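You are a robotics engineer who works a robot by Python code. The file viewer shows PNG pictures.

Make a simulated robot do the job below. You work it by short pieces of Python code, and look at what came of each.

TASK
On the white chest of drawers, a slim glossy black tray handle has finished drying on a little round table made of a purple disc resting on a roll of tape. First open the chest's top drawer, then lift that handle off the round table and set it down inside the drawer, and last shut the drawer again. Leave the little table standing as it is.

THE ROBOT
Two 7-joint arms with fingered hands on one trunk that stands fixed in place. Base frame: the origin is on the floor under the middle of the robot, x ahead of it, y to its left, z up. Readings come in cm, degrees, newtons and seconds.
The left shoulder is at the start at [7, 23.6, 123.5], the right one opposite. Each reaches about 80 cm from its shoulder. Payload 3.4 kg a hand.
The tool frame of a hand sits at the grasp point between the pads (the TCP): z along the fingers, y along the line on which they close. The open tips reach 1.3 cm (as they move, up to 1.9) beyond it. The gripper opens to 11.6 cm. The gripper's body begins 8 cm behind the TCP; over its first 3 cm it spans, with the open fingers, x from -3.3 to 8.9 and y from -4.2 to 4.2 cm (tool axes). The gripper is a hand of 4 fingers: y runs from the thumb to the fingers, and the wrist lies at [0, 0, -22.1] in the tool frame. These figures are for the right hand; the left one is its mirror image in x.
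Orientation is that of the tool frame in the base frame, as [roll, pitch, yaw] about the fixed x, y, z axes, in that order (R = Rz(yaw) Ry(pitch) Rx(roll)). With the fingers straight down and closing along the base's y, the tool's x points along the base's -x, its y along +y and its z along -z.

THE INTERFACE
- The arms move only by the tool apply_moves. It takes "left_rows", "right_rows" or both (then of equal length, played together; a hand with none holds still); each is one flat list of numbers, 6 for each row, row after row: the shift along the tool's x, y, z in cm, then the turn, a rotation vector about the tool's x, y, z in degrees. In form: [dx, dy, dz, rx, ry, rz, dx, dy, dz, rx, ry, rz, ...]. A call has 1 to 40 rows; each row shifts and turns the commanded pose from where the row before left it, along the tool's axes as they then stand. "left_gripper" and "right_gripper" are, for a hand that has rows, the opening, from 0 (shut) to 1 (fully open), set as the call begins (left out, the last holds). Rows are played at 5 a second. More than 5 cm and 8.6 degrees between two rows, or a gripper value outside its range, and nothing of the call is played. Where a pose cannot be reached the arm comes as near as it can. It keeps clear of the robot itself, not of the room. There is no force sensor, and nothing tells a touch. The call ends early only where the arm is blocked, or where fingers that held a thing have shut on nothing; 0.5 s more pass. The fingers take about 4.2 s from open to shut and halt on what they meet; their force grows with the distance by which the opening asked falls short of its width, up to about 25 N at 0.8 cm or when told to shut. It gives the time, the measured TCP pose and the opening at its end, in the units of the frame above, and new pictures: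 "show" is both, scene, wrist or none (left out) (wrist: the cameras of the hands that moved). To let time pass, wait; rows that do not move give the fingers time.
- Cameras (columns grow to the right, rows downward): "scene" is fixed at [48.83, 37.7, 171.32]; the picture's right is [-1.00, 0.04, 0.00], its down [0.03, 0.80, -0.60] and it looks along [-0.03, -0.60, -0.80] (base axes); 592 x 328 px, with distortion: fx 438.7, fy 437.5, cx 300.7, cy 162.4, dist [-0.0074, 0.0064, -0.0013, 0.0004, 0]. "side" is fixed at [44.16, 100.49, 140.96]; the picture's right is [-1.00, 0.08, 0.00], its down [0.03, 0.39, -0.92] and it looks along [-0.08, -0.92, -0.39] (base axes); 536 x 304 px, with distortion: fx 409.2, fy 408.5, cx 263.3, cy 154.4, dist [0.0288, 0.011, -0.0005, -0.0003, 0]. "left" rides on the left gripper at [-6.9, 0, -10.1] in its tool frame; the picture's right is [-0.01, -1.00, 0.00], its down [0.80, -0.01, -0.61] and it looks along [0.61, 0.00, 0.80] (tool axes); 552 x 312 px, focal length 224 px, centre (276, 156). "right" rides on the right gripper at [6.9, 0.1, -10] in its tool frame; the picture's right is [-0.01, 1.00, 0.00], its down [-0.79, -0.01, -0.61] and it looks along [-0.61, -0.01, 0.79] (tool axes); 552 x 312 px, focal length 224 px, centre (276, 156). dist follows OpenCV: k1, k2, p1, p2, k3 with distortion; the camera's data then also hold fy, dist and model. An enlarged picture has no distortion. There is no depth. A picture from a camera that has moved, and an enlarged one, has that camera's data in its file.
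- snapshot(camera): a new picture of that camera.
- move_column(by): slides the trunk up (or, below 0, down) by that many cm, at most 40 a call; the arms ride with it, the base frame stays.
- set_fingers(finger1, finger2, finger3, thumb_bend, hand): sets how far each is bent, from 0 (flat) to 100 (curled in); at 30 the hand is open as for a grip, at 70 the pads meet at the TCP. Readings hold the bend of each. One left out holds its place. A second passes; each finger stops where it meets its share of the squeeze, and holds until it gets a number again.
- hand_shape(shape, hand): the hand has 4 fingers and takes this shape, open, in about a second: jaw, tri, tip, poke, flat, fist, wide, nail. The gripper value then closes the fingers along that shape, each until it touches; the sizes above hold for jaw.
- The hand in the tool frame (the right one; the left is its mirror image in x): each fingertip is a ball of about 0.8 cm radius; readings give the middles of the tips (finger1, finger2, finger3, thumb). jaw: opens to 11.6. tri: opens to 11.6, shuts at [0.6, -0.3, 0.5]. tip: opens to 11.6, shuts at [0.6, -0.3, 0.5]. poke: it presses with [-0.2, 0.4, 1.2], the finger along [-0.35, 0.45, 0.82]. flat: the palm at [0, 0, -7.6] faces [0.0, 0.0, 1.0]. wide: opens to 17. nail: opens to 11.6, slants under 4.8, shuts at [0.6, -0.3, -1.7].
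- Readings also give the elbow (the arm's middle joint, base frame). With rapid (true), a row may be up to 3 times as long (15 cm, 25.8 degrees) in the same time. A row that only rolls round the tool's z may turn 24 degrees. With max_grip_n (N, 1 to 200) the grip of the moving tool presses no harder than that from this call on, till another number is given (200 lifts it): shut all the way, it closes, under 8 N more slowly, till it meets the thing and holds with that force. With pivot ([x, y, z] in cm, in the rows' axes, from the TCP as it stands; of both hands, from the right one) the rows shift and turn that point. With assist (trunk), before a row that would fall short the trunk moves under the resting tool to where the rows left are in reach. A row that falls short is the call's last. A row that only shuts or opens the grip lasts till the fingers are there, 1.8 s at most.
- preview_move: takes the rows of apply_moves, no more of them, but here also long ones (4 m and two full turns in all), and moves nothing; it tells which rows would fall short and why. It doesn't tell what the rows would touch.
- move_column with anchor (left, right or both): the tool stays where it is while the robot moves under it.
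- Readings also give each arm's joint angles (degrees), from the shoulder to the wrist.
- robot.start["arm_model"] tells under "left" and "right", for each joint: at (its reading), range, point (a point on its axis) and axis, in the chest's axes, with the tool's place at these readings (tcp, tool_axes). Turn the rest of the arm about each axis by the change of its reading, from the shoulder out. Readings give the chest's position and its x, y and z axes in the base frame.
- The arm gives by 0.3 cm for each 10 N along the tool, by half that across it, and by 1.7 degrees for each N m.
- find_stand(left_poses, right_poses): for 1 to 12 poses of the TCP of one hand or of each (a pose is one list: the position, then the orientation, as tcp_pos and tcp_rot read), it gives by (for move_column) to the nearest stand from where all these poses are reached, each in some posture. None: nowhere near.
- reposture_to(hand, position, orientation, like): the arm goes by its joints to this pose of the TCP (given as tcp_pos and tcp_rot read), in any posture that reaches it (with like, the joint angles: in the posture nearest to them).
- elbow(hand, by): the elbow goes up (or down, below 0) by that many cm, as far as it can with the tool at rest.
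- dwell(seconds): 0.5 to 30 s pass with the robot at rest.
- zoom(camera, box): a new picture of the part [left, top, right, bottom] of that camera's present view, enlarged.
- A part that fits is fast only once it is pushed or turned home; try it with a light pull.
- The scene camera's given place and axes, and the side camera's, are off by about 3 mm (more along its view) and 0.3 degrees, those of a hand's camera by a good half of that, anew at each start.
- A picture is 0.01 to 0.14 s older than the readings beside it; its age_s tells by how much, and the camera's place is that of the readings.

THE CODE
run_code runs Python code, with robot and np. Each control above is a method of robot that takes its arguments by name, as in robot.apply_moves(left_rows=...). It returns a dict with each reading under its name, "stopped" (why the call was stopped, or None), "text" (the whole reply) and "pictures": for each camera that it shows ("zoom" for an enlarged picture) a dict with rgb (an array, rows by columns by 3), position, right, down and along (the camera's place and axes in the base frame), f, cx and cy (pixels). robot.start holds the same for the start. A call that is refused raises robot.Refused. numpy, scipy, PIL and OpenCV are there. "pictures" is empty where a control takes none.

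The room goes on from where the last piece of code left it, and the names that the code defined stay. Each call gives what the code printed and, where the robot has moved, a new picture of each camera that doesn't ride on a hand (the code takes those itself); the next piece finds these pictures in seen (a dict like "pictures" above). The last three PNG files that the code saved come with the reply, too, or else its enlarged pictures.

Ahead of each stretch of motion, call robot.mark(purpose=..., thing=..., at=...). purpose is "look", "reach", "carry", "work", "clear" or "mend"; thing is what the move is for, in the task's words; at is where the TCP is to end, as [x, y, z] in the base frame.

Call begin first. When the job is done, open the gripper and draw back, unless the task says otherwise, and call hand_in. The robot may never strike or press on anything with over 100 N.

Request:
begin()

```text
The code runs in /workdir/runs/start0.
time_s: 0.0
left_tcp_pos: [46.52, -9.53, 109.9]
left_tcp_rot: [180.0, -0.1, -179.9]
left_width: 11.6
left_shape: jaw
left_bend: [30.0, 30.0, 30.0, 30.0]
left_fingertips: [[-1.91, 6.68, 0.5], [1.91, 6.59, 0.47], [1.85, -6.56, 0.52], [-1.84, -6.52, 0.51]]
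left_joint angles: [108.4, -5.9, -98.4, 64.2, -69.1, 88.9, -21.4]
left_elbow: [32.96, 17.83, 131.97]
right_tcp_pos: [32.5, -40.55, 105.69]
right_tcp_rot: [180.0, -0.1, 180.0]
right_width: 11.58
right_shape: jaw
right_bend: [30.0, 30.0, 30.0, 30.0]
right_fingertips: [[1.89, 6.64, 0.53], [-1.92, 6.66, 0.49], [-1.88, -6.65, 0.54], [1.91, -6.54, 0.45]]
right_joint angles: [16.9, 129.3, -27.1, 127.8, -61.5, 64.3, 105.9]
right_elbow: [4.7, -45.49, 139.99]
trunk travel left (down, up): [-74.2, 19.8]
chest position: [0.32, -0.18, 123.48]
chest axes: [[1.0, -0.0002, -0.0022], [0.0002, 1.0, 0.0018], [0.0022, -0.0018, 1.0]]
at 0 s; pictures: scene, side
```

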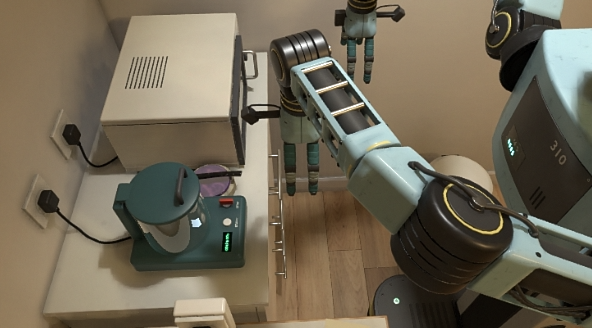

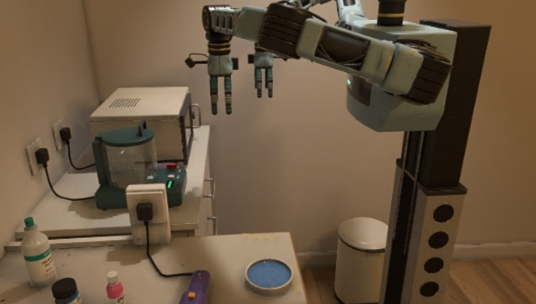

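```python
from PIL import Image
import json
print(robot.start.keys())
print(robot.start['arm_model'])
def save(p,name,scale=1):
    im=Image.fromarray(p['rgb'])
    if scale!=1: im=im.resize((int(im.width*scale),int(im.height*scale)),Image.LANCZOS)
    im.save(name)
z1=robot.zoom(camera='scene',box=[170,130,310,220])
print(z1['text'])
print({k:v for k,v in z1['pictures']['zoom'].items() if k!='rgb'}, z1['pictures']['zoom']['rgb'].shape)
save(z1['pictures']['zoom'],'a.png')
z2=robot.zoom(camera='side',box=[130,120,270,250])
save(z2['pictures']['zoom'],'b.png')
sl=robot.snapshot(camera='left')
save(sl['pictures']['left'],'c.png',2)
```

```text
dict_keys(['stopped', 'text', 'time_s', 'left_tcp_pos', 'left_tcp_rot', 'left_width', 'left_shape', 'left_bend', 'left_fingertips', 'left_joint angles', 'left_elbow', 'right_tcp_pos', 'right_tcp_rot', 'right_width', 'right_shape', 'right_bend', 'right_fingertips', 'right_joint angles', 'right_elbow', 'trunk travel left (down, up)', 'chest position', 'chest axes', 'pictures', 'arm_model'])
{'left': {'at': [108.41, -5.86, -98.43, 64.2, -69.1, 88.94, -21.4], 'range': [[-66.0, 170.0], [-23.0, 147.0], [-147.0, 147.0], [2.0, 144.0], [-164.0, 164.0], [-115.0, 115.0], [-172.0, 172.0]], 'point': [[6.73, 17.14, -0.01], [6.73, 23.83, -0.02], [14.47, 23.0, 2.58], [32.38, 18.23, 8.15], [38.44, 10.16, 9.03], [45.99, -9.04, 8.73], [46.01, -9.06, 3.23]], 'axis': [[0.0, -1.0, 0.0018], [-0.3178, 0.0017, 0.9481], [-0.9432, 0.1016, -0.3164], [0.3286, 0.1441, -0.9334], [-0.3661, 0.9304, 0.0147], [0.9306, 0.3662, 0.002], [-0.0032, 0.0028, 1.0]], 'slides': [False, False, False, False, False, False, False], 'tcp': [46.06, -9.1, -13.41], 'tool_axes': [[-1.0, -0.0014, -0.0032], [-0.0014, 1.0, -0.0028], [0.0032, -0.0028, -1.0]]}, 'right': {'at': [16.94, 129.29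, -27.07, 127.8, -61.5, 64.31, 105.91], 'range': [[-66.0, 170.0], [-23.0, 147.0], [-147.0, 147.0], [2.0, 144.0], [-164.0, 164.0], [-115.0, 115.0], [-172.0, 172.0]], 'point': [[6.73, -16.7, 0.05], [6.73, -23.39, 0.07], [5.2, -29.73, 5.04], [4.38, -45.35, 16.45], [14.07, -45.22, 13.5], [31.99, -40.15, 4.61], [32.01, -40.16, -0.89]], 'axis': [[0.0, -1.0, 0.0018], [-0.956, -0.0005, -0.2934], [-0.1858, -0.7728, 0.6068], [0.2329, 0.5653, 0.7913], [0.8682, 0.2459, -0.4311], [-0.274, 0.9617, -0.0034], [0.0034, -0.0025, -1.0]], 'slides': [False, False, False, False, False, False, False], 'tcp': [32.06, -40.2, -17.54], 'tool_axes': [[-1.0, 0.0002, -0.0034], [0.0002, 1.0, -0.0025], [0.0034, -0.0025, -1.0]]}}
3.63 times; it has an f, cx and cy of its own
{'position': array([ 48.83,  37.7 , 171.32]), 'right': array([-0.9991,  0.0428,  0.    ]), 'down': array([ 0.0343,  0.7988, -0.6006]), 'along': array([-0.0257, -0.6001, -0.7995]), 'f': 1594.0, 'cx': 516.9, 'cy': 117.8, 'age_s': 0.084} (328, 592, 3)
at 0 s; pictures: a.png, b.png, c.png
```

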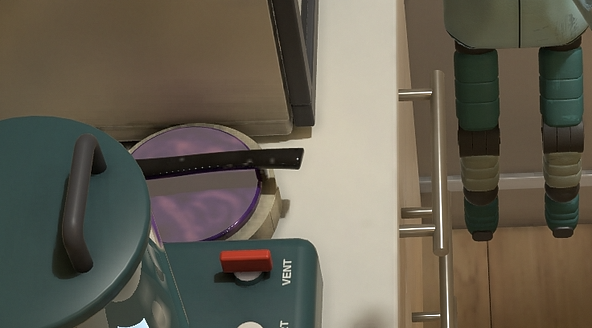

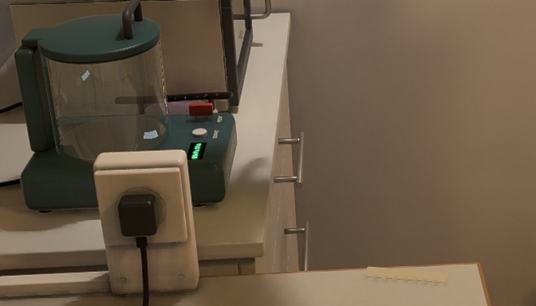

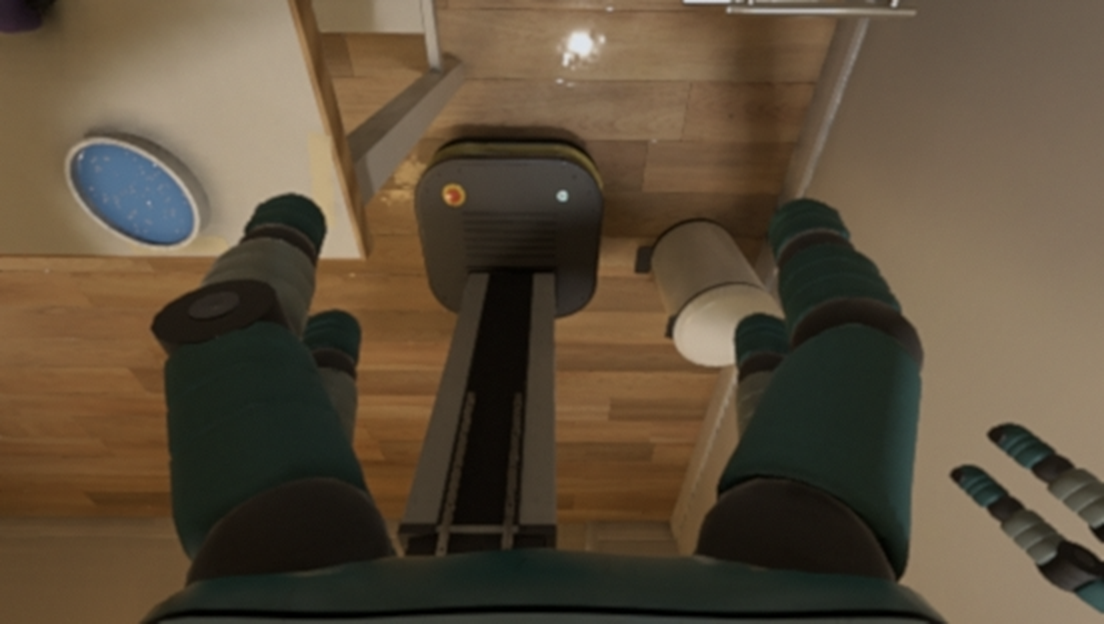

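```python
sr=robot.snapshot(camera='right')
save(sr['pictures']['right'],'a.png',2)
S0=robot.snapshot(camera='scene')['pictures']['scene']
D0=robot.snapshot(camera='side')['pictures']['side']
save(S0,'b.png',2.5); save(D0,'c.png',2.5)
for p in (S0,D0,sr['pictures']['right'],sl['pictures']['left']):
    print({k:v for k,v in p.items() if k!='rgb'})
```

```text
{'position': array([ 48.83,  37.7 , 171.32]), 'right': array([-0.9991,  0.0428,  0.    ]), 'down': array([ 0.0343,  0.7988, -0.6006]), 'along': array([-0.0257, -0.6001, -0.7995]), 'f': 438.7, 'cx': 300.7, 'cy': 162.4, 'fy': 437.5, 'dist': array([-0.0074,  0.0064, -0.0013,  0.0004,  0.    ]), 'model': 'radial', 'age_s': 0.084}
{'position': array([ 44.16, 100.49, 140.96]), 'right': array([-0.9967,  0.0818,  0.    ]), 'down': array([ 0.0317,  0.3867, -0.9217]), 'along': array([-0.0754, -0.9186, -0.388 ]), 'f': 409.2, 'cx': 263.3, 'cy': 154.4, 'fy': 408.5, 'dist': array([ 0.0288,  0.011 , -0.0005, -0.0003,  0.    ]), 'model': 'radial', 'age_s': 0.066}
{'position': array([ 25.76, -40.43, 115.65]), 'right': array([9.2e-03, 1.0e+00, 6.0e-04]), 'down': array([ 0.7952, -0.0077,  0.6063]), 'along': array([ 0.6063, -0.0051, -0.7953]), 'f': 223.8, 'cx': 276.0, 'cy': 156.0, 'age_s': 0.043}
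{'position': array([ 53.32,  -9.62, 120.05]), 'right': array([ 9.700e-03, -9.999e-01, -9.000e-04]), 'down': array([-0.7944, -0.0082,  0.6073]), 'along': array([-0.6073, -0.0052, -0.7945]), 'f': 223.8, 'cx': 276.0, 'cy': 156.0, 'age_s': 0.021}
at 0 s; pictures: a.png, b.png, c.png
```

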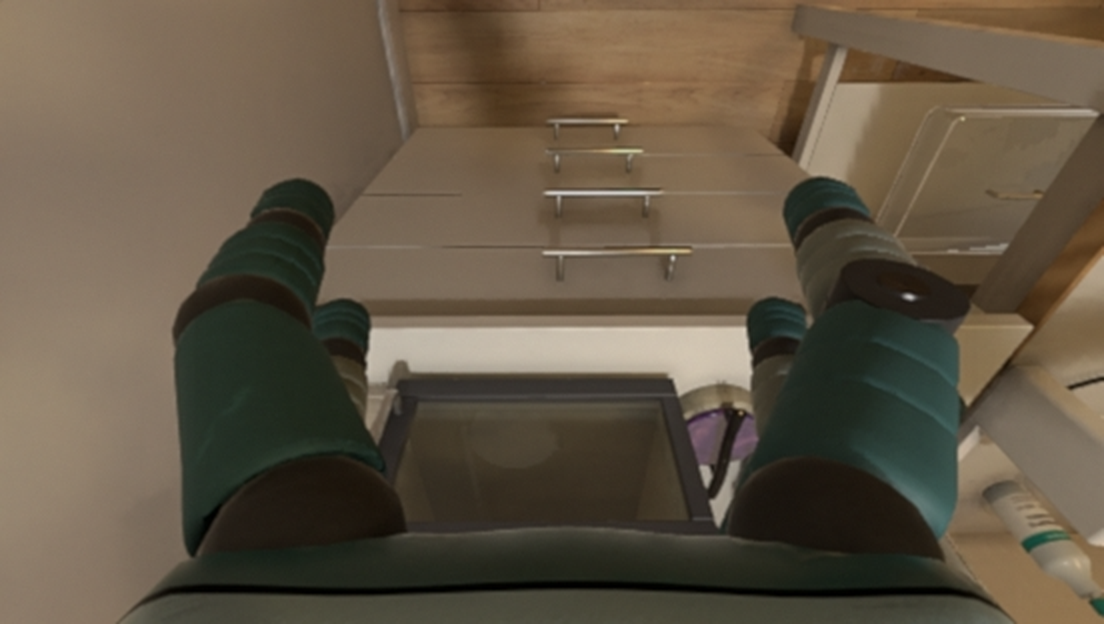

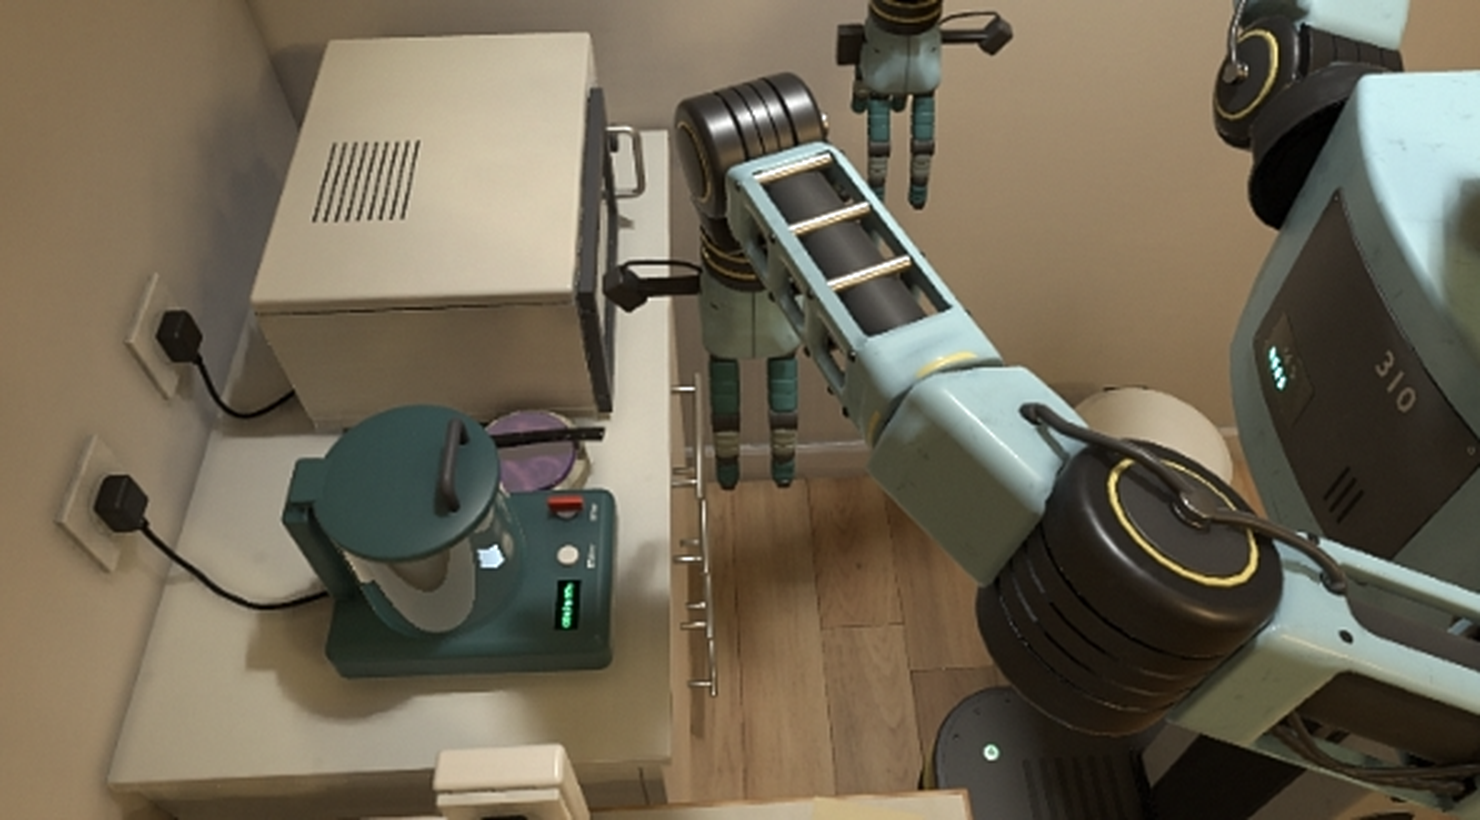

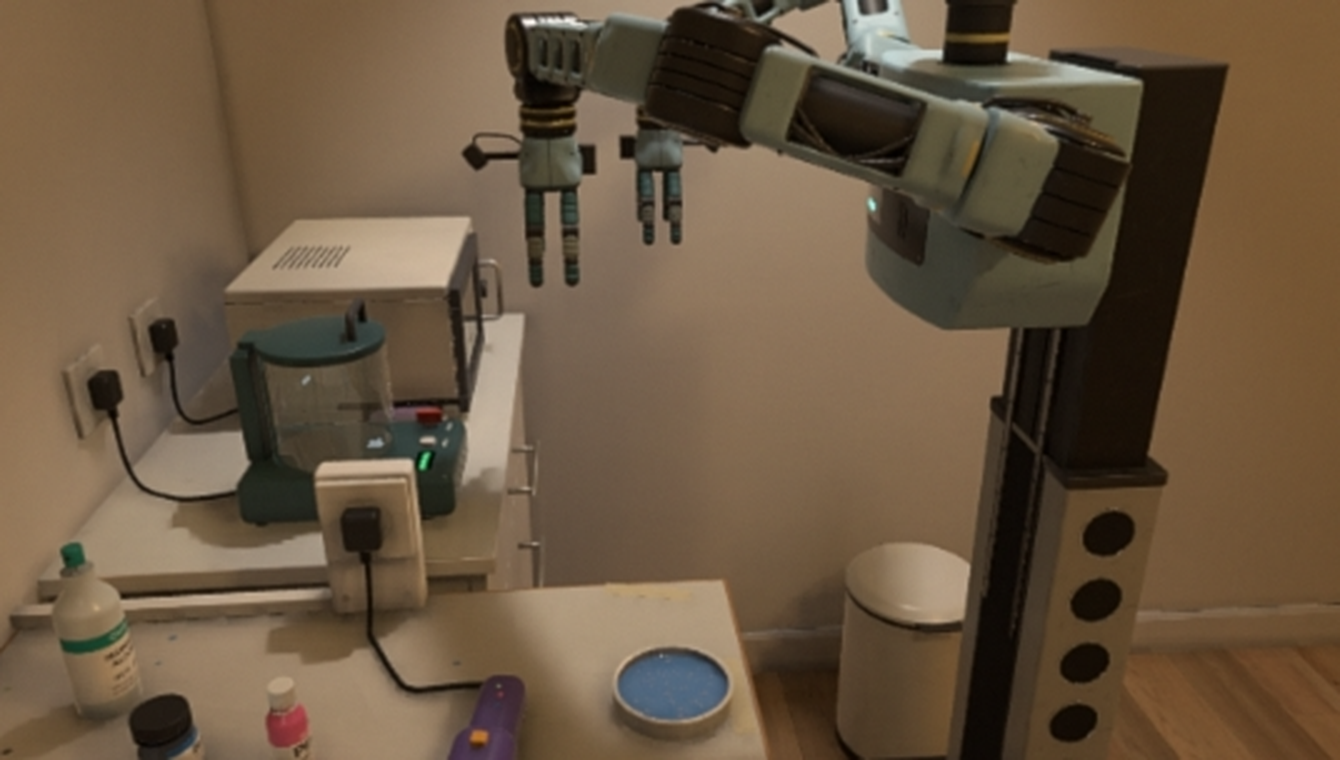

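```python
import cv2
from scipy.spatial.transform import Rotation as Rot
def ray(p,u,v):
    f=p['f']; fy=p.get('fy',f)
    if 'dist' in p:
        K=np.array([[f,0,p['cx']],[0,fy,p['cy']],[0,0,1]])
        x,y=cv2.undistortPoints(np.array([[[u,v]]],float),K,np.array(p['dist']))[0,0]
    else:
        x=(u-p['cx'])/f; y=(v-p['cy'])/fy
    d=np.array(p['along'])+x*np.array(p['right'])+y*np.array(p['down'])
    return np.array(p['position'],float), d/np.linalg.norm(d)
def proj(p,P):
    P=np.array(P,float)-np.array(p['position'])
    x=P@np.array(p['right']); y=P@np.array(p['down']); z=P@np.array(p['along'])
    f=p['f']; fy=p.get('fy',f)
    x=x/z;y=y/z
    if 'dist' in p:
        k1,k2,p1,p2,k3=p['dist']; r2=x*x+y*y
        s=1+k1*r2+k2*r2*r2+k3*r2**3
        x,y=x*s+2*p1*x*y+p2*(r2+2*x*x), y*s+p1*(r2+2*y*y)+2*p2*x*y
    return np.array([p['cx']+f*x,p['cy']+fy*y])
def tri(*obs):
    A=np.zeros((3,3));b=np.zeros(3);rs=[]
    for p,u,v in obs:
        o,d=ray(p,u,v); M=np.eye(3)-np.outer(d,d); A+=M;b+=M@o; rs.append((o,d))
    X=np.linalg.solve(A,b)
    return X.round(2),[round(float(np.linalg.norm(np.cross(X-o,d))),2) for o,d in rs]
def onplane(p,u,v,axis,val):
    o,d=ray(p,u,v); t=(val-o[axis])/d[axis]; return (o+t*d).round(2)
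def Z(cam,box,name=None,scale=2):
    p=robot.zoom(camera=cam,box=box)['pictures']['zoom']
    if name: save(p,name,scale)
    return p
zs1=Z('scene',[240,140,320,210],'a.png')
zd1=Z('side',[180,165,250,215],'b.png')
zr1=Z('right',[255,105,365,165],'c.png')
```

```text
at 0 s; pictures: a.png, b.png, c.png
```

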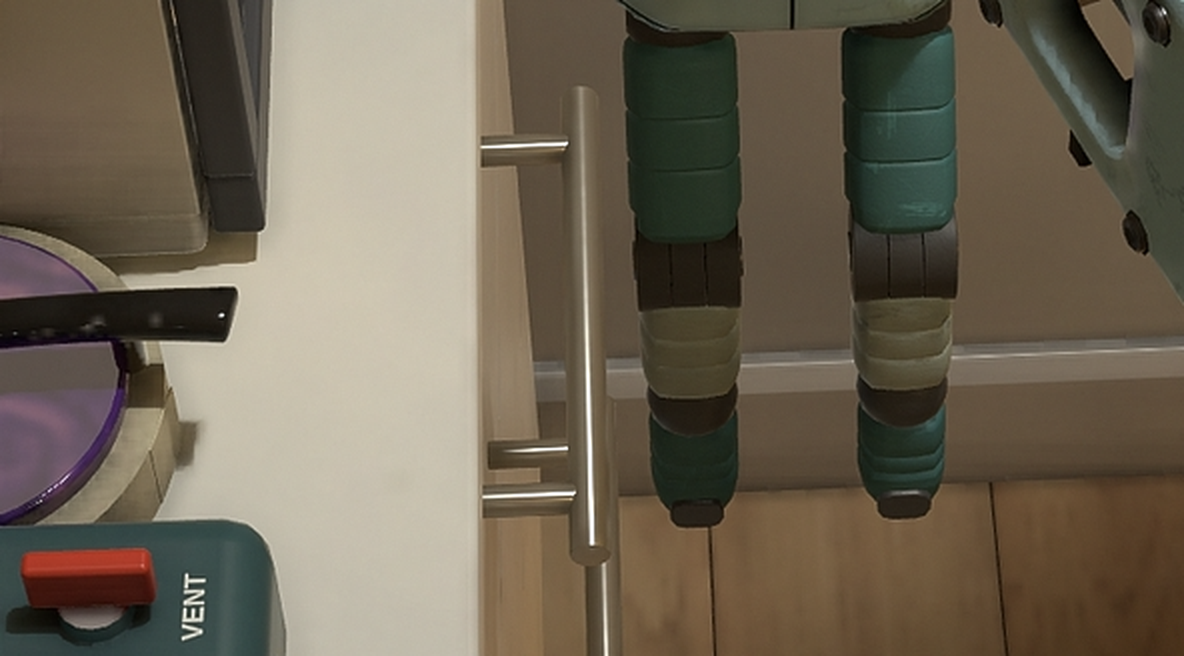

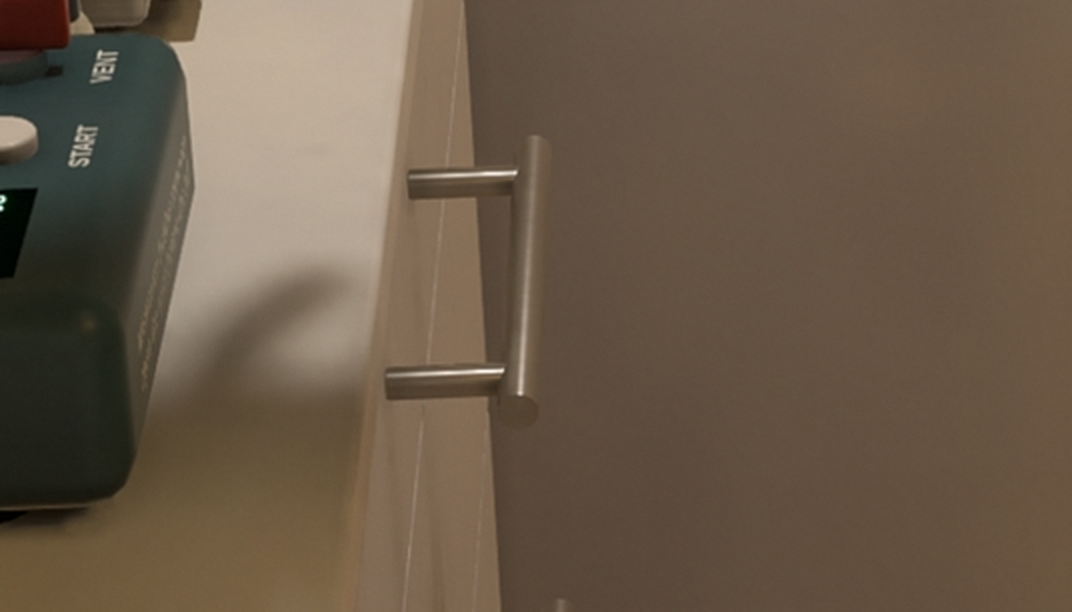

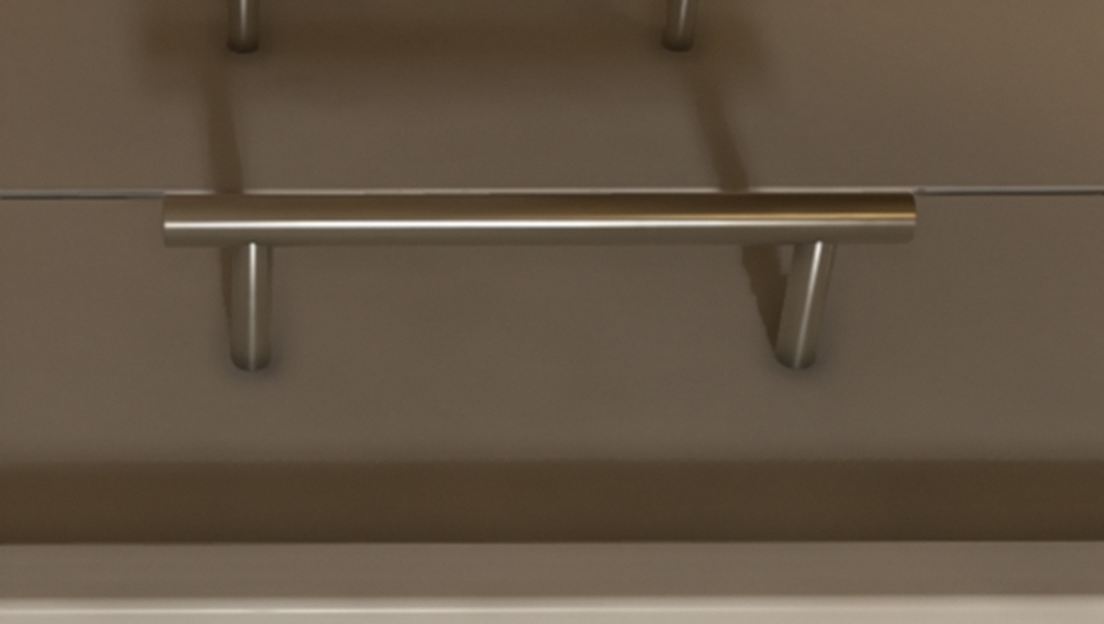

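```python
def h(p,u,v,s=2): return (p,(u+0.5)/s-0.5,(v+0.5)/s-0.5)
print('bar +y end',tri(h(zs1,591,555),h(zd1,518,411),h(zr1,915,218)))
print('bar -y end',tri(h(zs1,580,96),h(zd1,534,150),h(zr1,163,221)))
print('post +y base',tri(h(zd1,387,383),h(zr1,795,357)))
print('post -y base',tri(h(zd1,408,184),h(zr1,250,358)))
zs2=Z('scene',[180,150,260,205],'a.png')
zd2=Z('side',[128,145,198,185],'b.png')
zr2=Z('right',[320,180,400,260],'c.png')
```

```text
bar +y end (array([ 51.25, -24.98,  71.76]), [0.47, 0.23, 0.38])
bar -y end (array([ 51.28, -41.81,  71.7 ]), [0.54, 0.3, 0.45])
post +y base (array([ 54.73, -27.1 ,  71.77]), [0.21, 0.21])
post -y base (array([ 54.72, -39.82,  71.76]), [0.28, 0.28])
at 0 s; pictures: a.png, b.png, c.png
```

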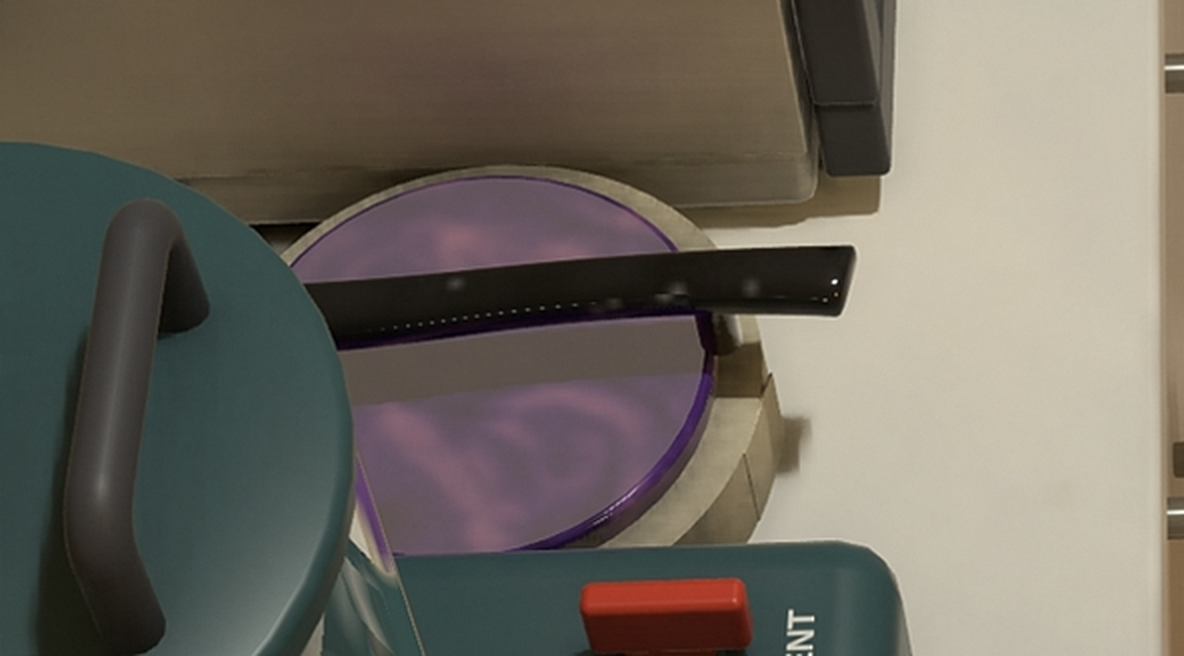

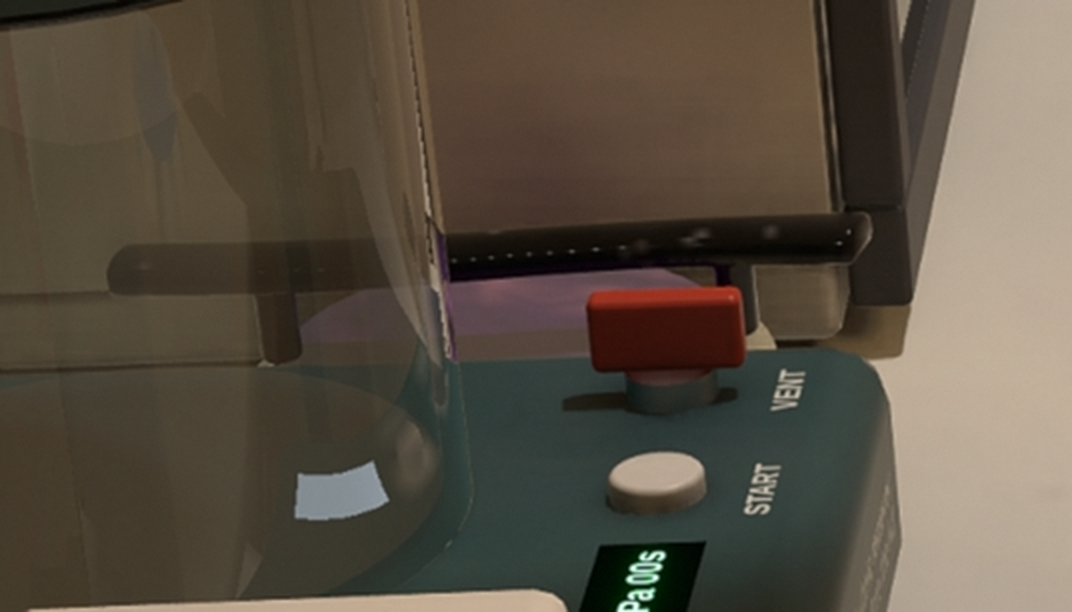

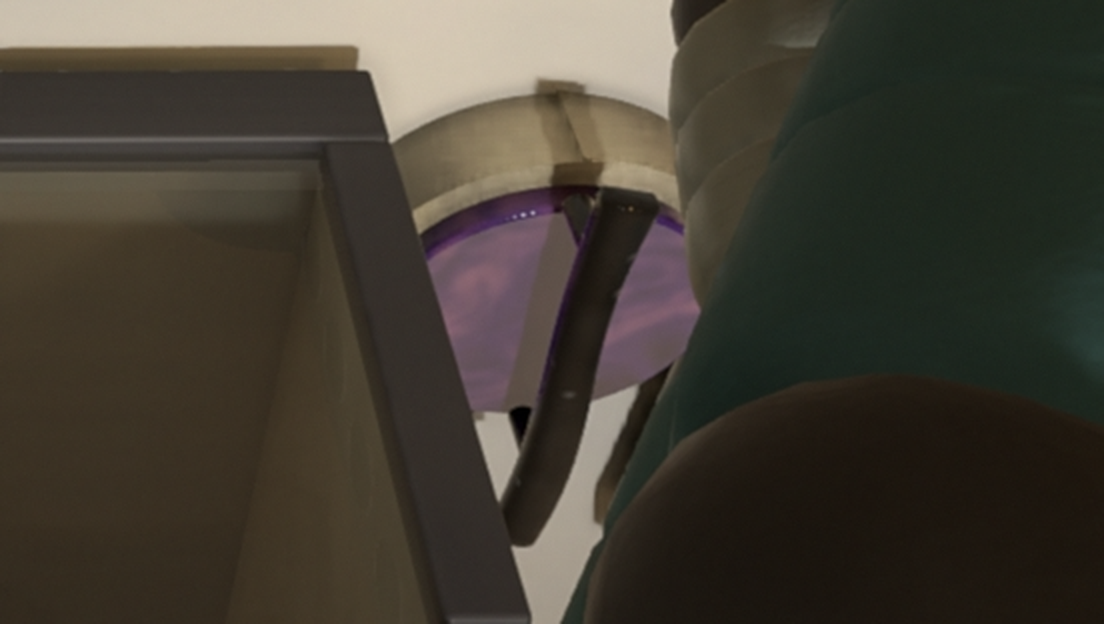

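```python
print('near end top',tri(h(zs2,848,275),h(zd2,862,232),h(zr2,628,203)))
print('far end',tri(h(zd2,112,270),h(zr2,520,535)))
print('far leg foot',tri(h(zd2,281,358),h(zr2,520,412)))
print('near leg foot',tri(h(zs2,735,345),h(zd2,740,330),h(zr2,575,200)))
def crop(p,box,name,s=5):
    im=Image.fromarray(p['rgb']).crop(box)
    a=np.array(im).astype(float)/255
    a=a**0.6
    im=Image.fromarray((a*255).astype('uint8')).resize((im.width*s,im.height*s),Image.BICUBIC); im.save(name)
crop(zs2,(240,90,470,250),'a.png'); crop(zd2,(30,80,460,210),'b.png',3); crop(zr2,(200,60,370,290),'c.png',4)
print(zs2['f'],zd2['f'],zr2['f'])
```

```text
near end top (array([ 59.82, -22.76,  87.5 ]), [0.35, 0.29, 0.29])
far end (array([ 75.02, -22.26,  87.4 ]), [0.3, 0.3])
far leg foot (array([ 71.81, -22.32,  85.28]), [0.24, 0.24])
near leg foot (array([ 62.43, -22.77,  85.25]), [0.26, 0.3, 0.33])
2606.8 3125.9 872.8
at 0 s; pictures: a.png, b.png, c.png
```

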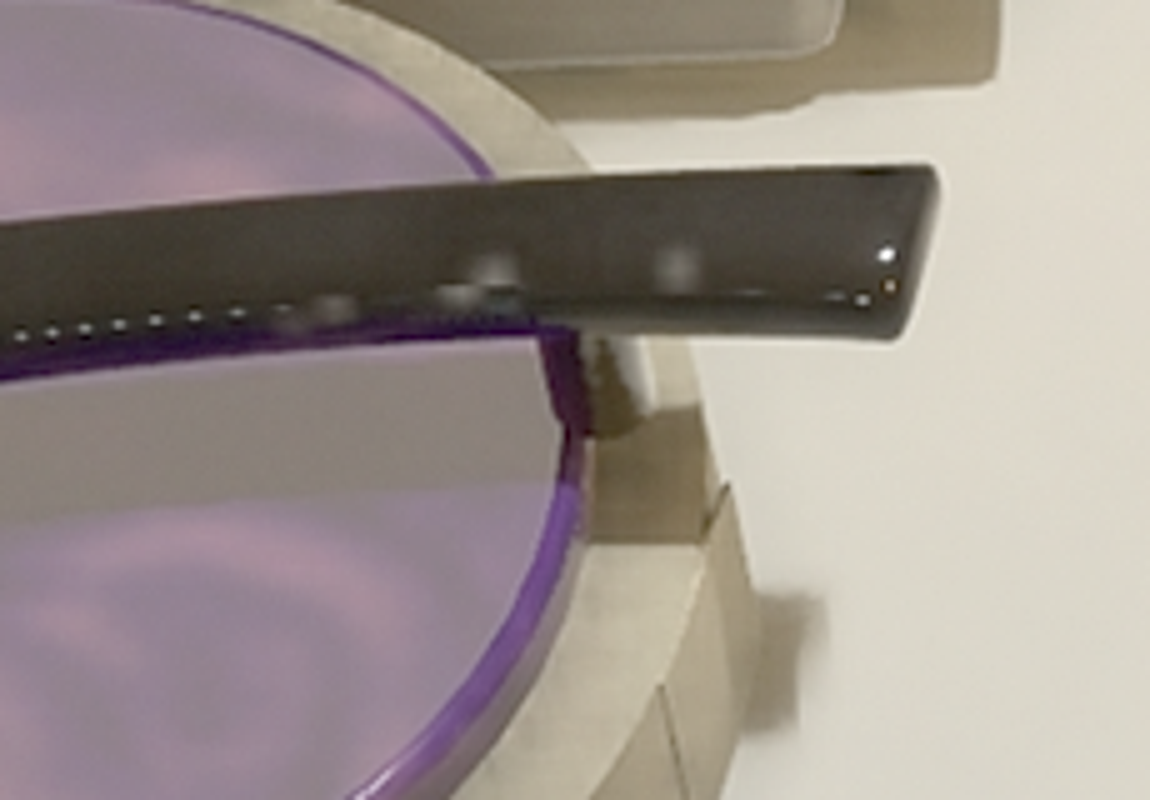

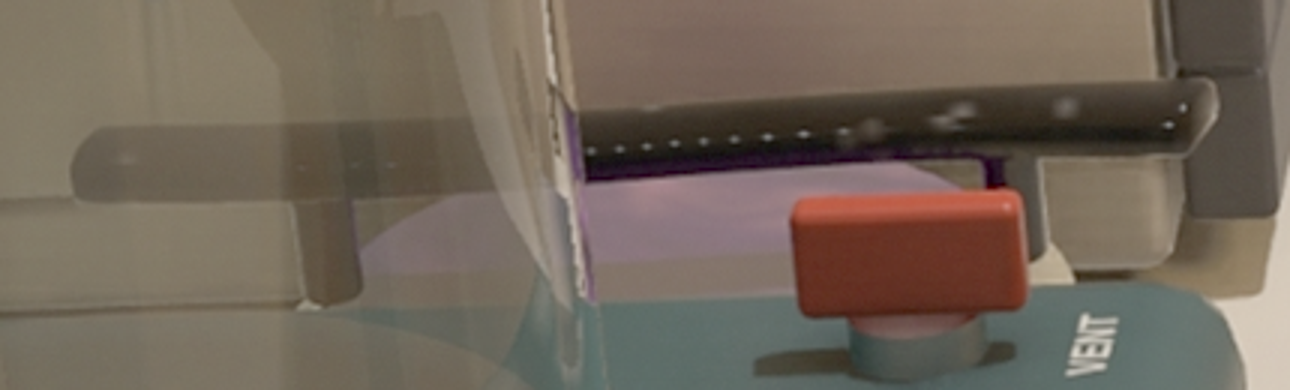

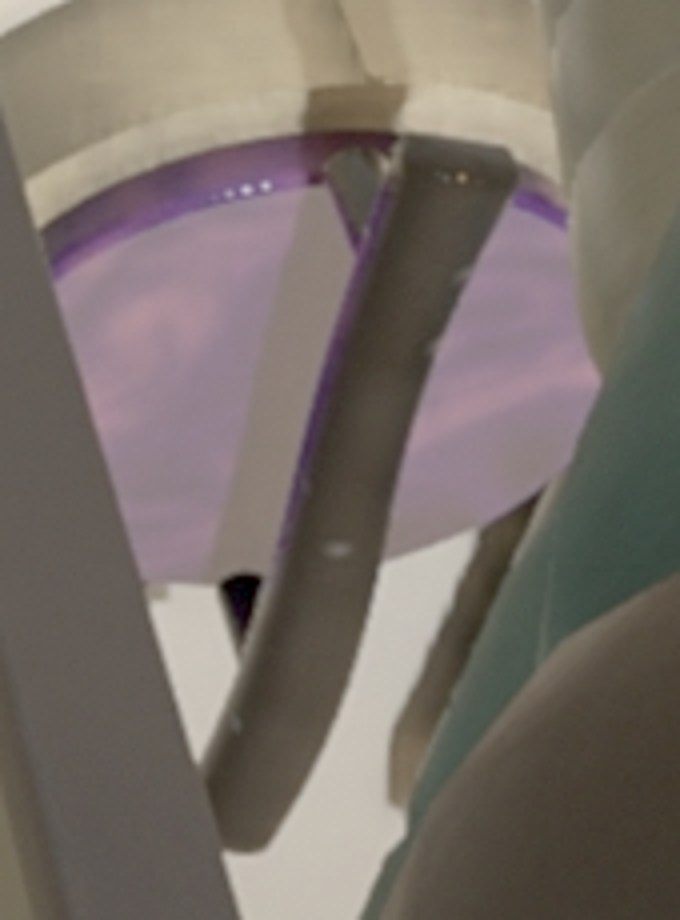

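```python
zs3=Z('scene',[100,90,290,280],'a.png',2.5)
zd3=Z('side',[85,85,225,215],'b.png',2.5)
zr3=Z('right',[160,130,400,280],'c.png',2.5)
```

```text
at 0 s; pictures: a.png, b.png, c.png
```

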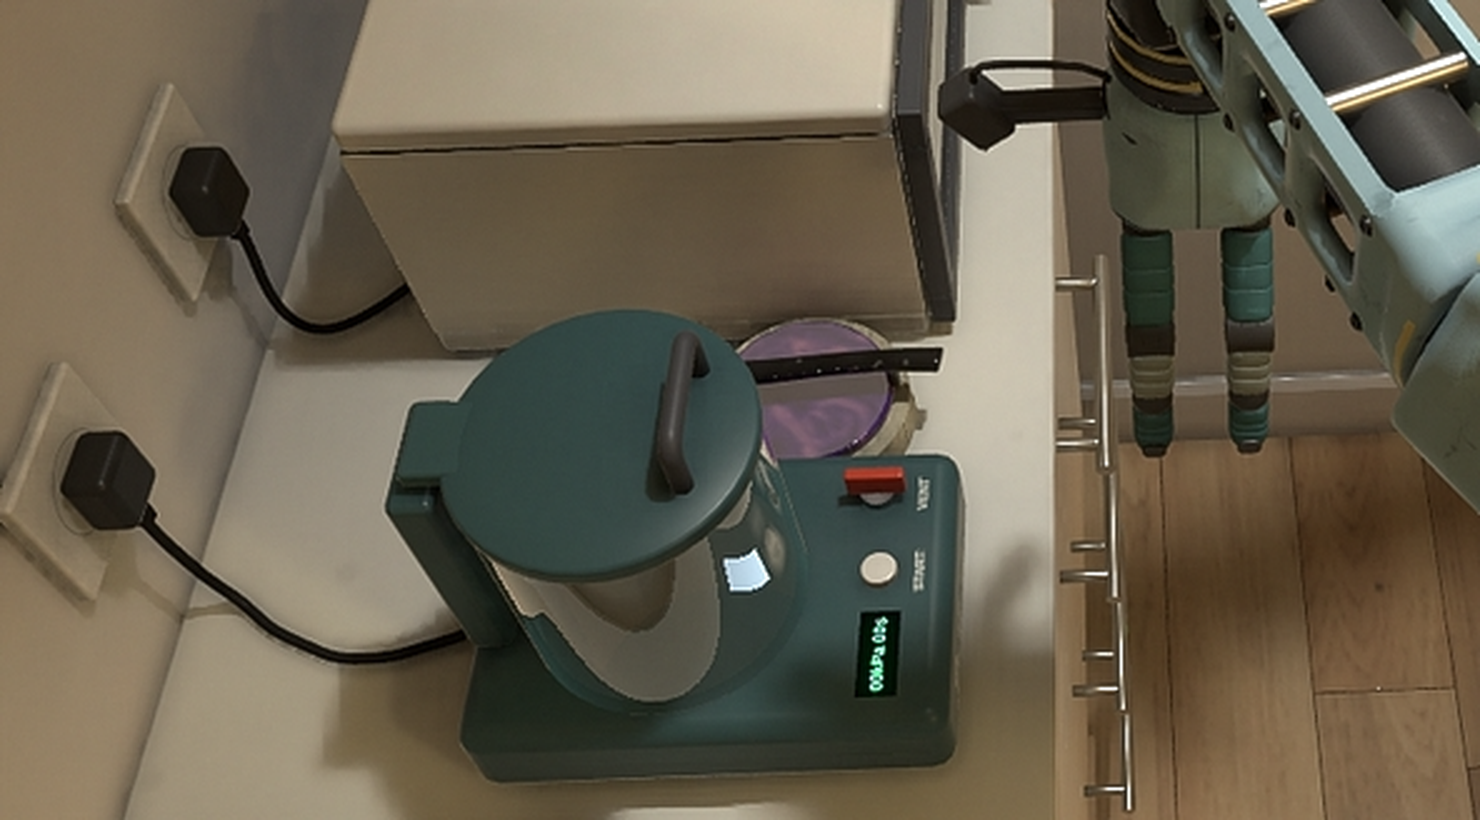

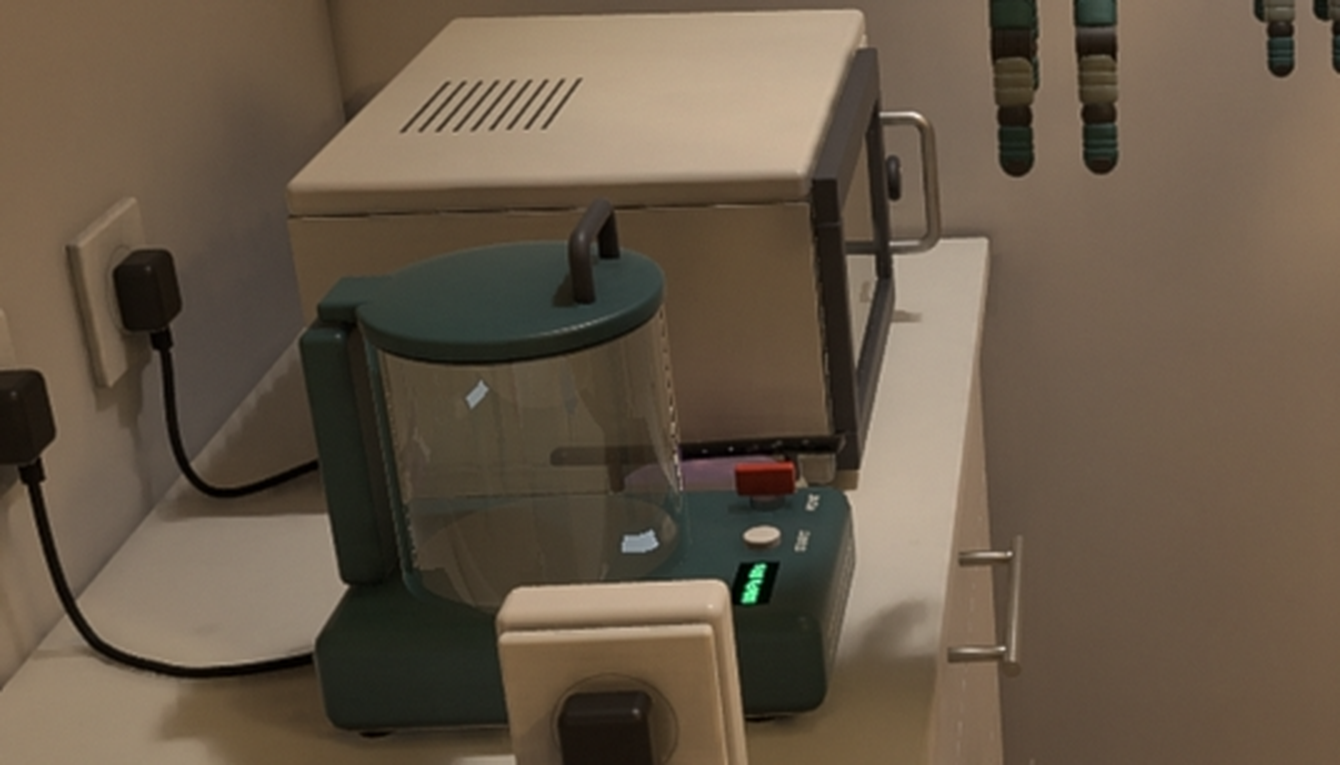

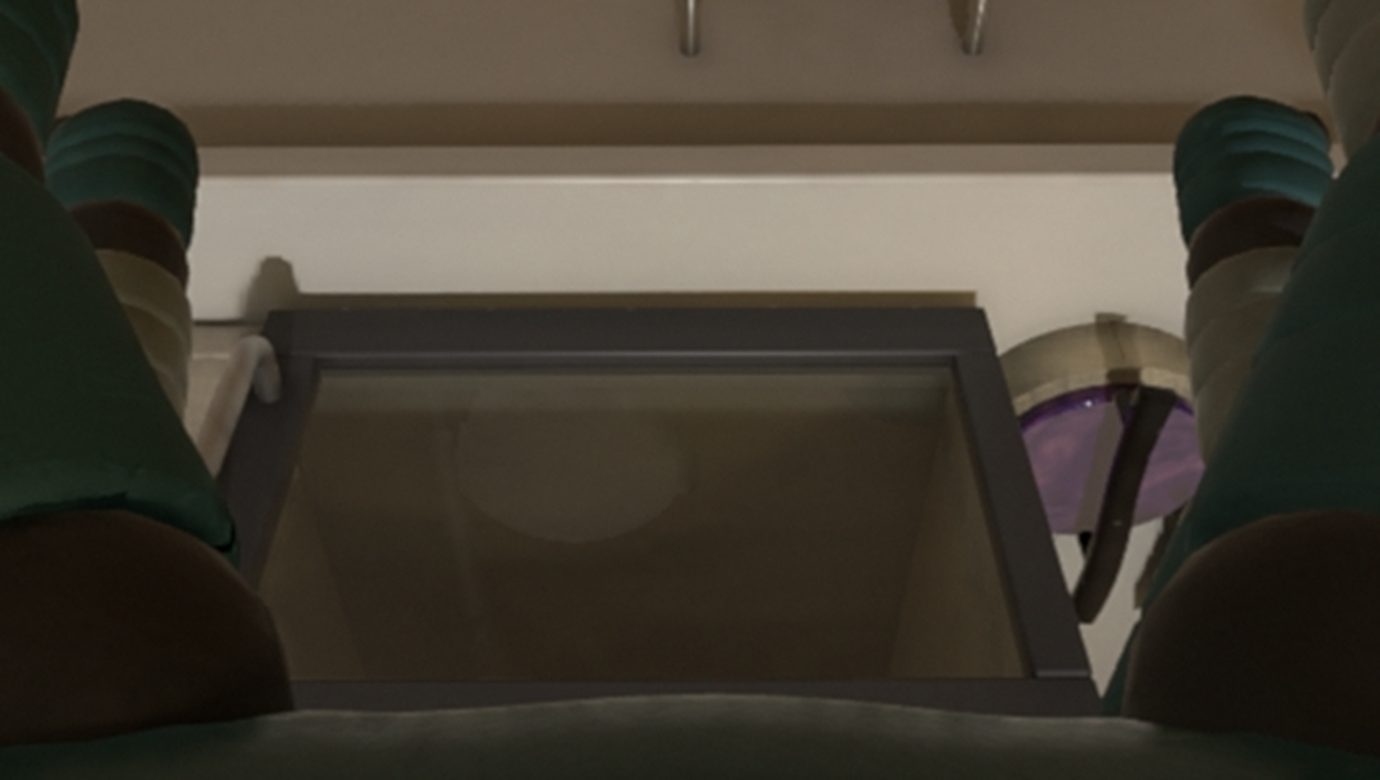

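```python
H=lambda p,u,v:h(p,u,v,2.5)
print('mw door bottom front corner',tri(H(zs3,954,320),H(zd3,859,469),H(zr3,985,308)))
print('mw door top front corner',tri(H(zs3,924,109),H(zd3,836,180)))
print('mw top back corner',tri(H(zs3,335,135),H(zd3,288,187)))
print('mw top front corner',tri(H(zs3,888,112),H(zd3,805,178)))
print('mw seam back',tri(H(zs3,341,153),H(zd3,289,216)))
print('mw seam front',tri(H(zs3,890,133),H(zd3,808,201)))
print('mw bottom front body', tri(h(zs2,815,195),h(zd2,843,332)))
print('vent knob top L',tri(h(zs2,583,592),h(zd2,589,294)))
print('vent knob top R',tri(h(zs2,745,586),h(zd2,741,290)))
print('start',tri(H(zs3,877,566),H(zd3,761,535)))
print('lid handle far foot',tri(H(zs3,697,368),H(zd3,609,255)))
print('lid handle near foot',tri(H(zs3,681,487),H(zd3,584,298)))
print('base corner far top',tri(H(zs3,950,460),H(zd3,842,492)))
print('top far corner',tri(h(S0,667,130,2.5),H(zd3,988,238)))
print('top near corner',tri(h(S0,669,756,2.5),h(D0,495,558,2.5)))
for z in (81,81.5,82,82.5):
    print(z,onplane(*H(zr3,700,180),2,z), onplane(*H(zs3,1053,400),2,z))
print('lid edge', [onplane(*H(zs3,u,v),2,104.5) for u,v in [(620,309),(761,410),(441,480),(590,570)]])
print('drawer gap', onplane(*h(zr1,540,192),0,54.72), 'top bottom edge', onplane(*h(zr1,540,543),0,53.6),onplane(*h(zr1,540,603),0,53.6))
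```

```text
mw door bottom front corner (array([ 59.61, -28.33,  83.37]), [0.47, 0.31, 0.45])
mw door top front corner (array([ 59.64, -28.52, 101.06]), [0.15, 0.15])
mw top back corner (array([ 88.56, -27.23, 101.86]), [0.2, 0.2])
mw top front corner (array([ 61.33, -28.12, 101.35]), [0.22, 0.22])
mw seam back (array([ 88.94, -27.61, 100.12]), [0.24, 0.24])
mw seam front (array([ 61.3 , -27.81, 100.13]), [0.29, 0.29])
mw bottom front body (array([ 61.21, -27.93,  83.14]), [0.31, 0.31])
vent knob top L (array([ 64.08, -13.54,  90.62]), [0.2, 0.2])
vent knob top R (array([ 61.15, -13.57,  90.59]), [0.2, 0.2])
start (array([62.46, -9.16, 88.8 ]), [0.23, 0.23])
lid handle far foot (array([ 68.72, -11.55, 102.85]), [0.19, 0.19])
lid handle near foot (array([ 68.68,  -5.3 , 102.94]), [0.17, 0.17])
base corner far top (array([ 59.16, -15.78,  87.97]), [0.23, 0.23])
top far corner (array([ 54.3 , -72.75,  82.54]), [0.5, 0.5])
top near corner (array([54.12,  6.39, 82.09]), [0.25, 0.25])
81 [ 54.32 -39.52  81.  ] [ 54.46 -24.1   81.  ]
81.5 [ 53.91 -39.53  81.5 ] [ 54.43 -23.75  81.5 ]
82 [ 53.5  -39.54  82.  ] [ 54.4  -23.41  82.  ]
82.5 [ 53.08 -39.55  82.5 ] [ 54.37 -23.07  82.5 ]
lid edge [array([ 72.22, -13.73, 104.5 ]), array([ 65.45,  -8.03, 104.5 ]), array([ 78.4 ,  -5.08, 104.5 ]), array([ 71.58,  -0.54, 104.5 ])]
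drawer gap [ 54.72 -32.02  63.4 ] top bottom edge [ 53.6  -34.04  79.87] [ 53.6  -34.26  81.78]
at 0 s; pictures: none, as the robot has not moved
```

```python
from scipy.spatial.transform import Slerp
from scipy.interpolate import CubicSpline, PchipInterpolator
def Rrpy(r): return Rot.from_euler('xyz',r,degrees=True)
def pose_of(r,hand): return np.array(r[hand+'_tcp_pos'],float),Rrpy(r[hand+'_tcp_rot'])
def Raxes(x,z):
    x=np.array(x,float);z=np.array(z,float);z/=np.linalg.norm(z);x-=z*(x@z);x/=np.linalg.norm(x)
    return Rot.from_matrix(np.c_[x,np.cross(z,x),z])
def rows_of(start,poses):
    p,R=start;out=[]
    for q,S in poses:
        out+=list(R.inv().apply(q-p))+list((R.inv()*S).as_rotvec(degrees=True)); p,R=q,S
    return [round(float(v),4) for v in out]
def ease(n,a=0.3,b=0.3):
    t=(np.arange(2000)+.5)/2000
    v=np.ones_like(t)
    if a>0: v*=np.where(t<a,np.sin(t/a*np.pi/2),1)
    if b>0: v*=np.where(t>1-b,np.sin((1-t)/b*np.pi/2),1)
    s=np.r_[0,np.cumsum(v)];s/=s[-1]
    return np.interp(np.arange(1,n+1)/n,np.linspace(0,1,2001),s)
def bez(P,t):
    P=[np.array(p,float) for p in P]
    while len(P)>1: P=[a*(1-t)+b*t for a,b in zip(P[:-1],P[1:])]
    return P[0]
def path(start,ctrl,Rend,n,r0=0,r1=1,a=0.3,b=0.3):
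    P=[start[0]]+list(ctrl)
    ts=np.linspace(0,1,400);pts=np.array([bez(P,t) for t in ts])
    L=np.r_[0,np.cumsum(np.linalg.norm(np.diff(pts,axis=0),axis=1))]+ts*1e-9;L/=L[-1]
    sl_=Slerp([0,1],Rot.concatenate([start[1],Rend]))
    return [(bez(P,np.interp(s,L,ts)),sl_(float(np.clip((s-r0)/(r1-r0),0,1)))) for s in ease(n,a,b)]
def stats(rows):
    r=np.array(rows).reshape(-1,6);return len(r),np.linalg.norm(r[:,:3],axis=1).max().round(2),np.linalg.norm(r[:,3:],axis=1).max().round(2)
cur={'left':pose_of(robot.start,'left'),'right':pose_of(robot.start,'right')}
pit=np.radians(28)
zp=[np.cos(pit),0,-np.sin(pit)]
BAR=np.array([51.25,-33.4,71.75])
for sx in (1,-1):
    Rp=Raxes([0,sx,0],zp)
    pre=BAR-7*np.array(zp)
    ps=path(cur['right'],[[33,-36,84],pre],Rp,20,r1=0.9)
    ps+=path(ps[-1],[BAR],Rp,4)
    ps+=path(ps[-1],[BAR-[26,0,0]],Rp,10)
    pl=path(cur['left'],[[30,16,110]],Rot.from_euler('z',30,degrees=True)*cur['left'][1],20); pl+=[pl[-1]]*14
    rr=rows_of(cur['right'],ps);print(stats(rr))
    r=robot.preview_move(right_rows=rr,left_rows=rows_of(cur['left'],pl))
    print(sx,r)
```

```text
(34, np.float64(3.32), np.float64(7.49))
1 {'stopped': None, 'text': 'every row is in reach\nleft fingertips at the last pose, as now bent (base frame): [[28.2, 22.8, 109.5], [24.9, 20.9, 109.5], [31.6, 9.5, 109.5], [34.9, 11.4, 109.5]]\nright fingertips at the last pose, as now bent (base frame): [[28.7, -31.4, 77.4], [28.7, -35.2, 77.4], [22.6, -35.2, 65.8], [22.6, -31.4, 65.8]]', 'every row is in reach': '', 'left fingertips at the last pose, as now bent (base frame)': [[28.2, 22.8, 109.5], [24.9, 20.9, 109.5], [31.6, 9.5, 109.5], [34.9, 11.4, 109.5]], 'right fingertips at the last pose, as now bent (base frame)': [[28.7, -31.4, 77.4], [28.7, -35.2, 77.4], [22.6, -35.2,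 65.8], [22.6, -31.4, 65.8]], 'pictures': {}}
(34, np.float64(3.32), np.float64(7.49))
-1 {'stopped': None, 'text': 'right hand would fall short: row 7, 8, 11, 12, 13, 14, 15, 16, 17, 18, 22, 26, 28, 30, 31, 32, 33, 34 (row 7: joint 4 at its end (1 is at the shoulder); short by 1.1 cm and 4.0 degrees; another posture of the arm reaches the last pose; with assist the robot looks for a place from which the rows are in reach)\nleft fingertips at the last pose, as now bent (base frame): [[28.2, 22.8, 109.5], [24.9, 20.9, 109.5], [31.6, 9.5, 109.5], [34.9, 11.4, 109.5]]\nright fingertips at the last pose, as now bent (base frame): [[22.5, -35.2, 65.8], [22.5, -31.4, 65.8], [28.7, -31.4, 77.4], [28.7, -35.2, 77.4]]', 'right hand would fall short': 'row 7, 8, 11, 12, 13, 14, 15, 16, 17, 18, 22, 26, 28, 30, 31, 32, 33, 34 (row 7: joint 4 at its end (1 is at the shoulder); short by 1.1 cm and 4.0 degrees; another posture of the arm reaches the last pose; with assist the robot looks for a place from which the rows are in reach)', 'left fingertips at the last pose, as now bent (base frame)': [[28.2, 22.8, 109.5], [24.9, 20.9, 109.5], [31.6, 9.5, 109.5], [34.9, 11.4, 109.5]], 'right fingertips at the last pose, as now bent (base frame)': [[22.5, -35.2, 65.8], [22.5, -31.4, 65.8], [28.7, -31.4, 77.4], [28.7, -35.2, 77.4]], 'pictures': {}}
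at 0 s; pictures: scene, side
```

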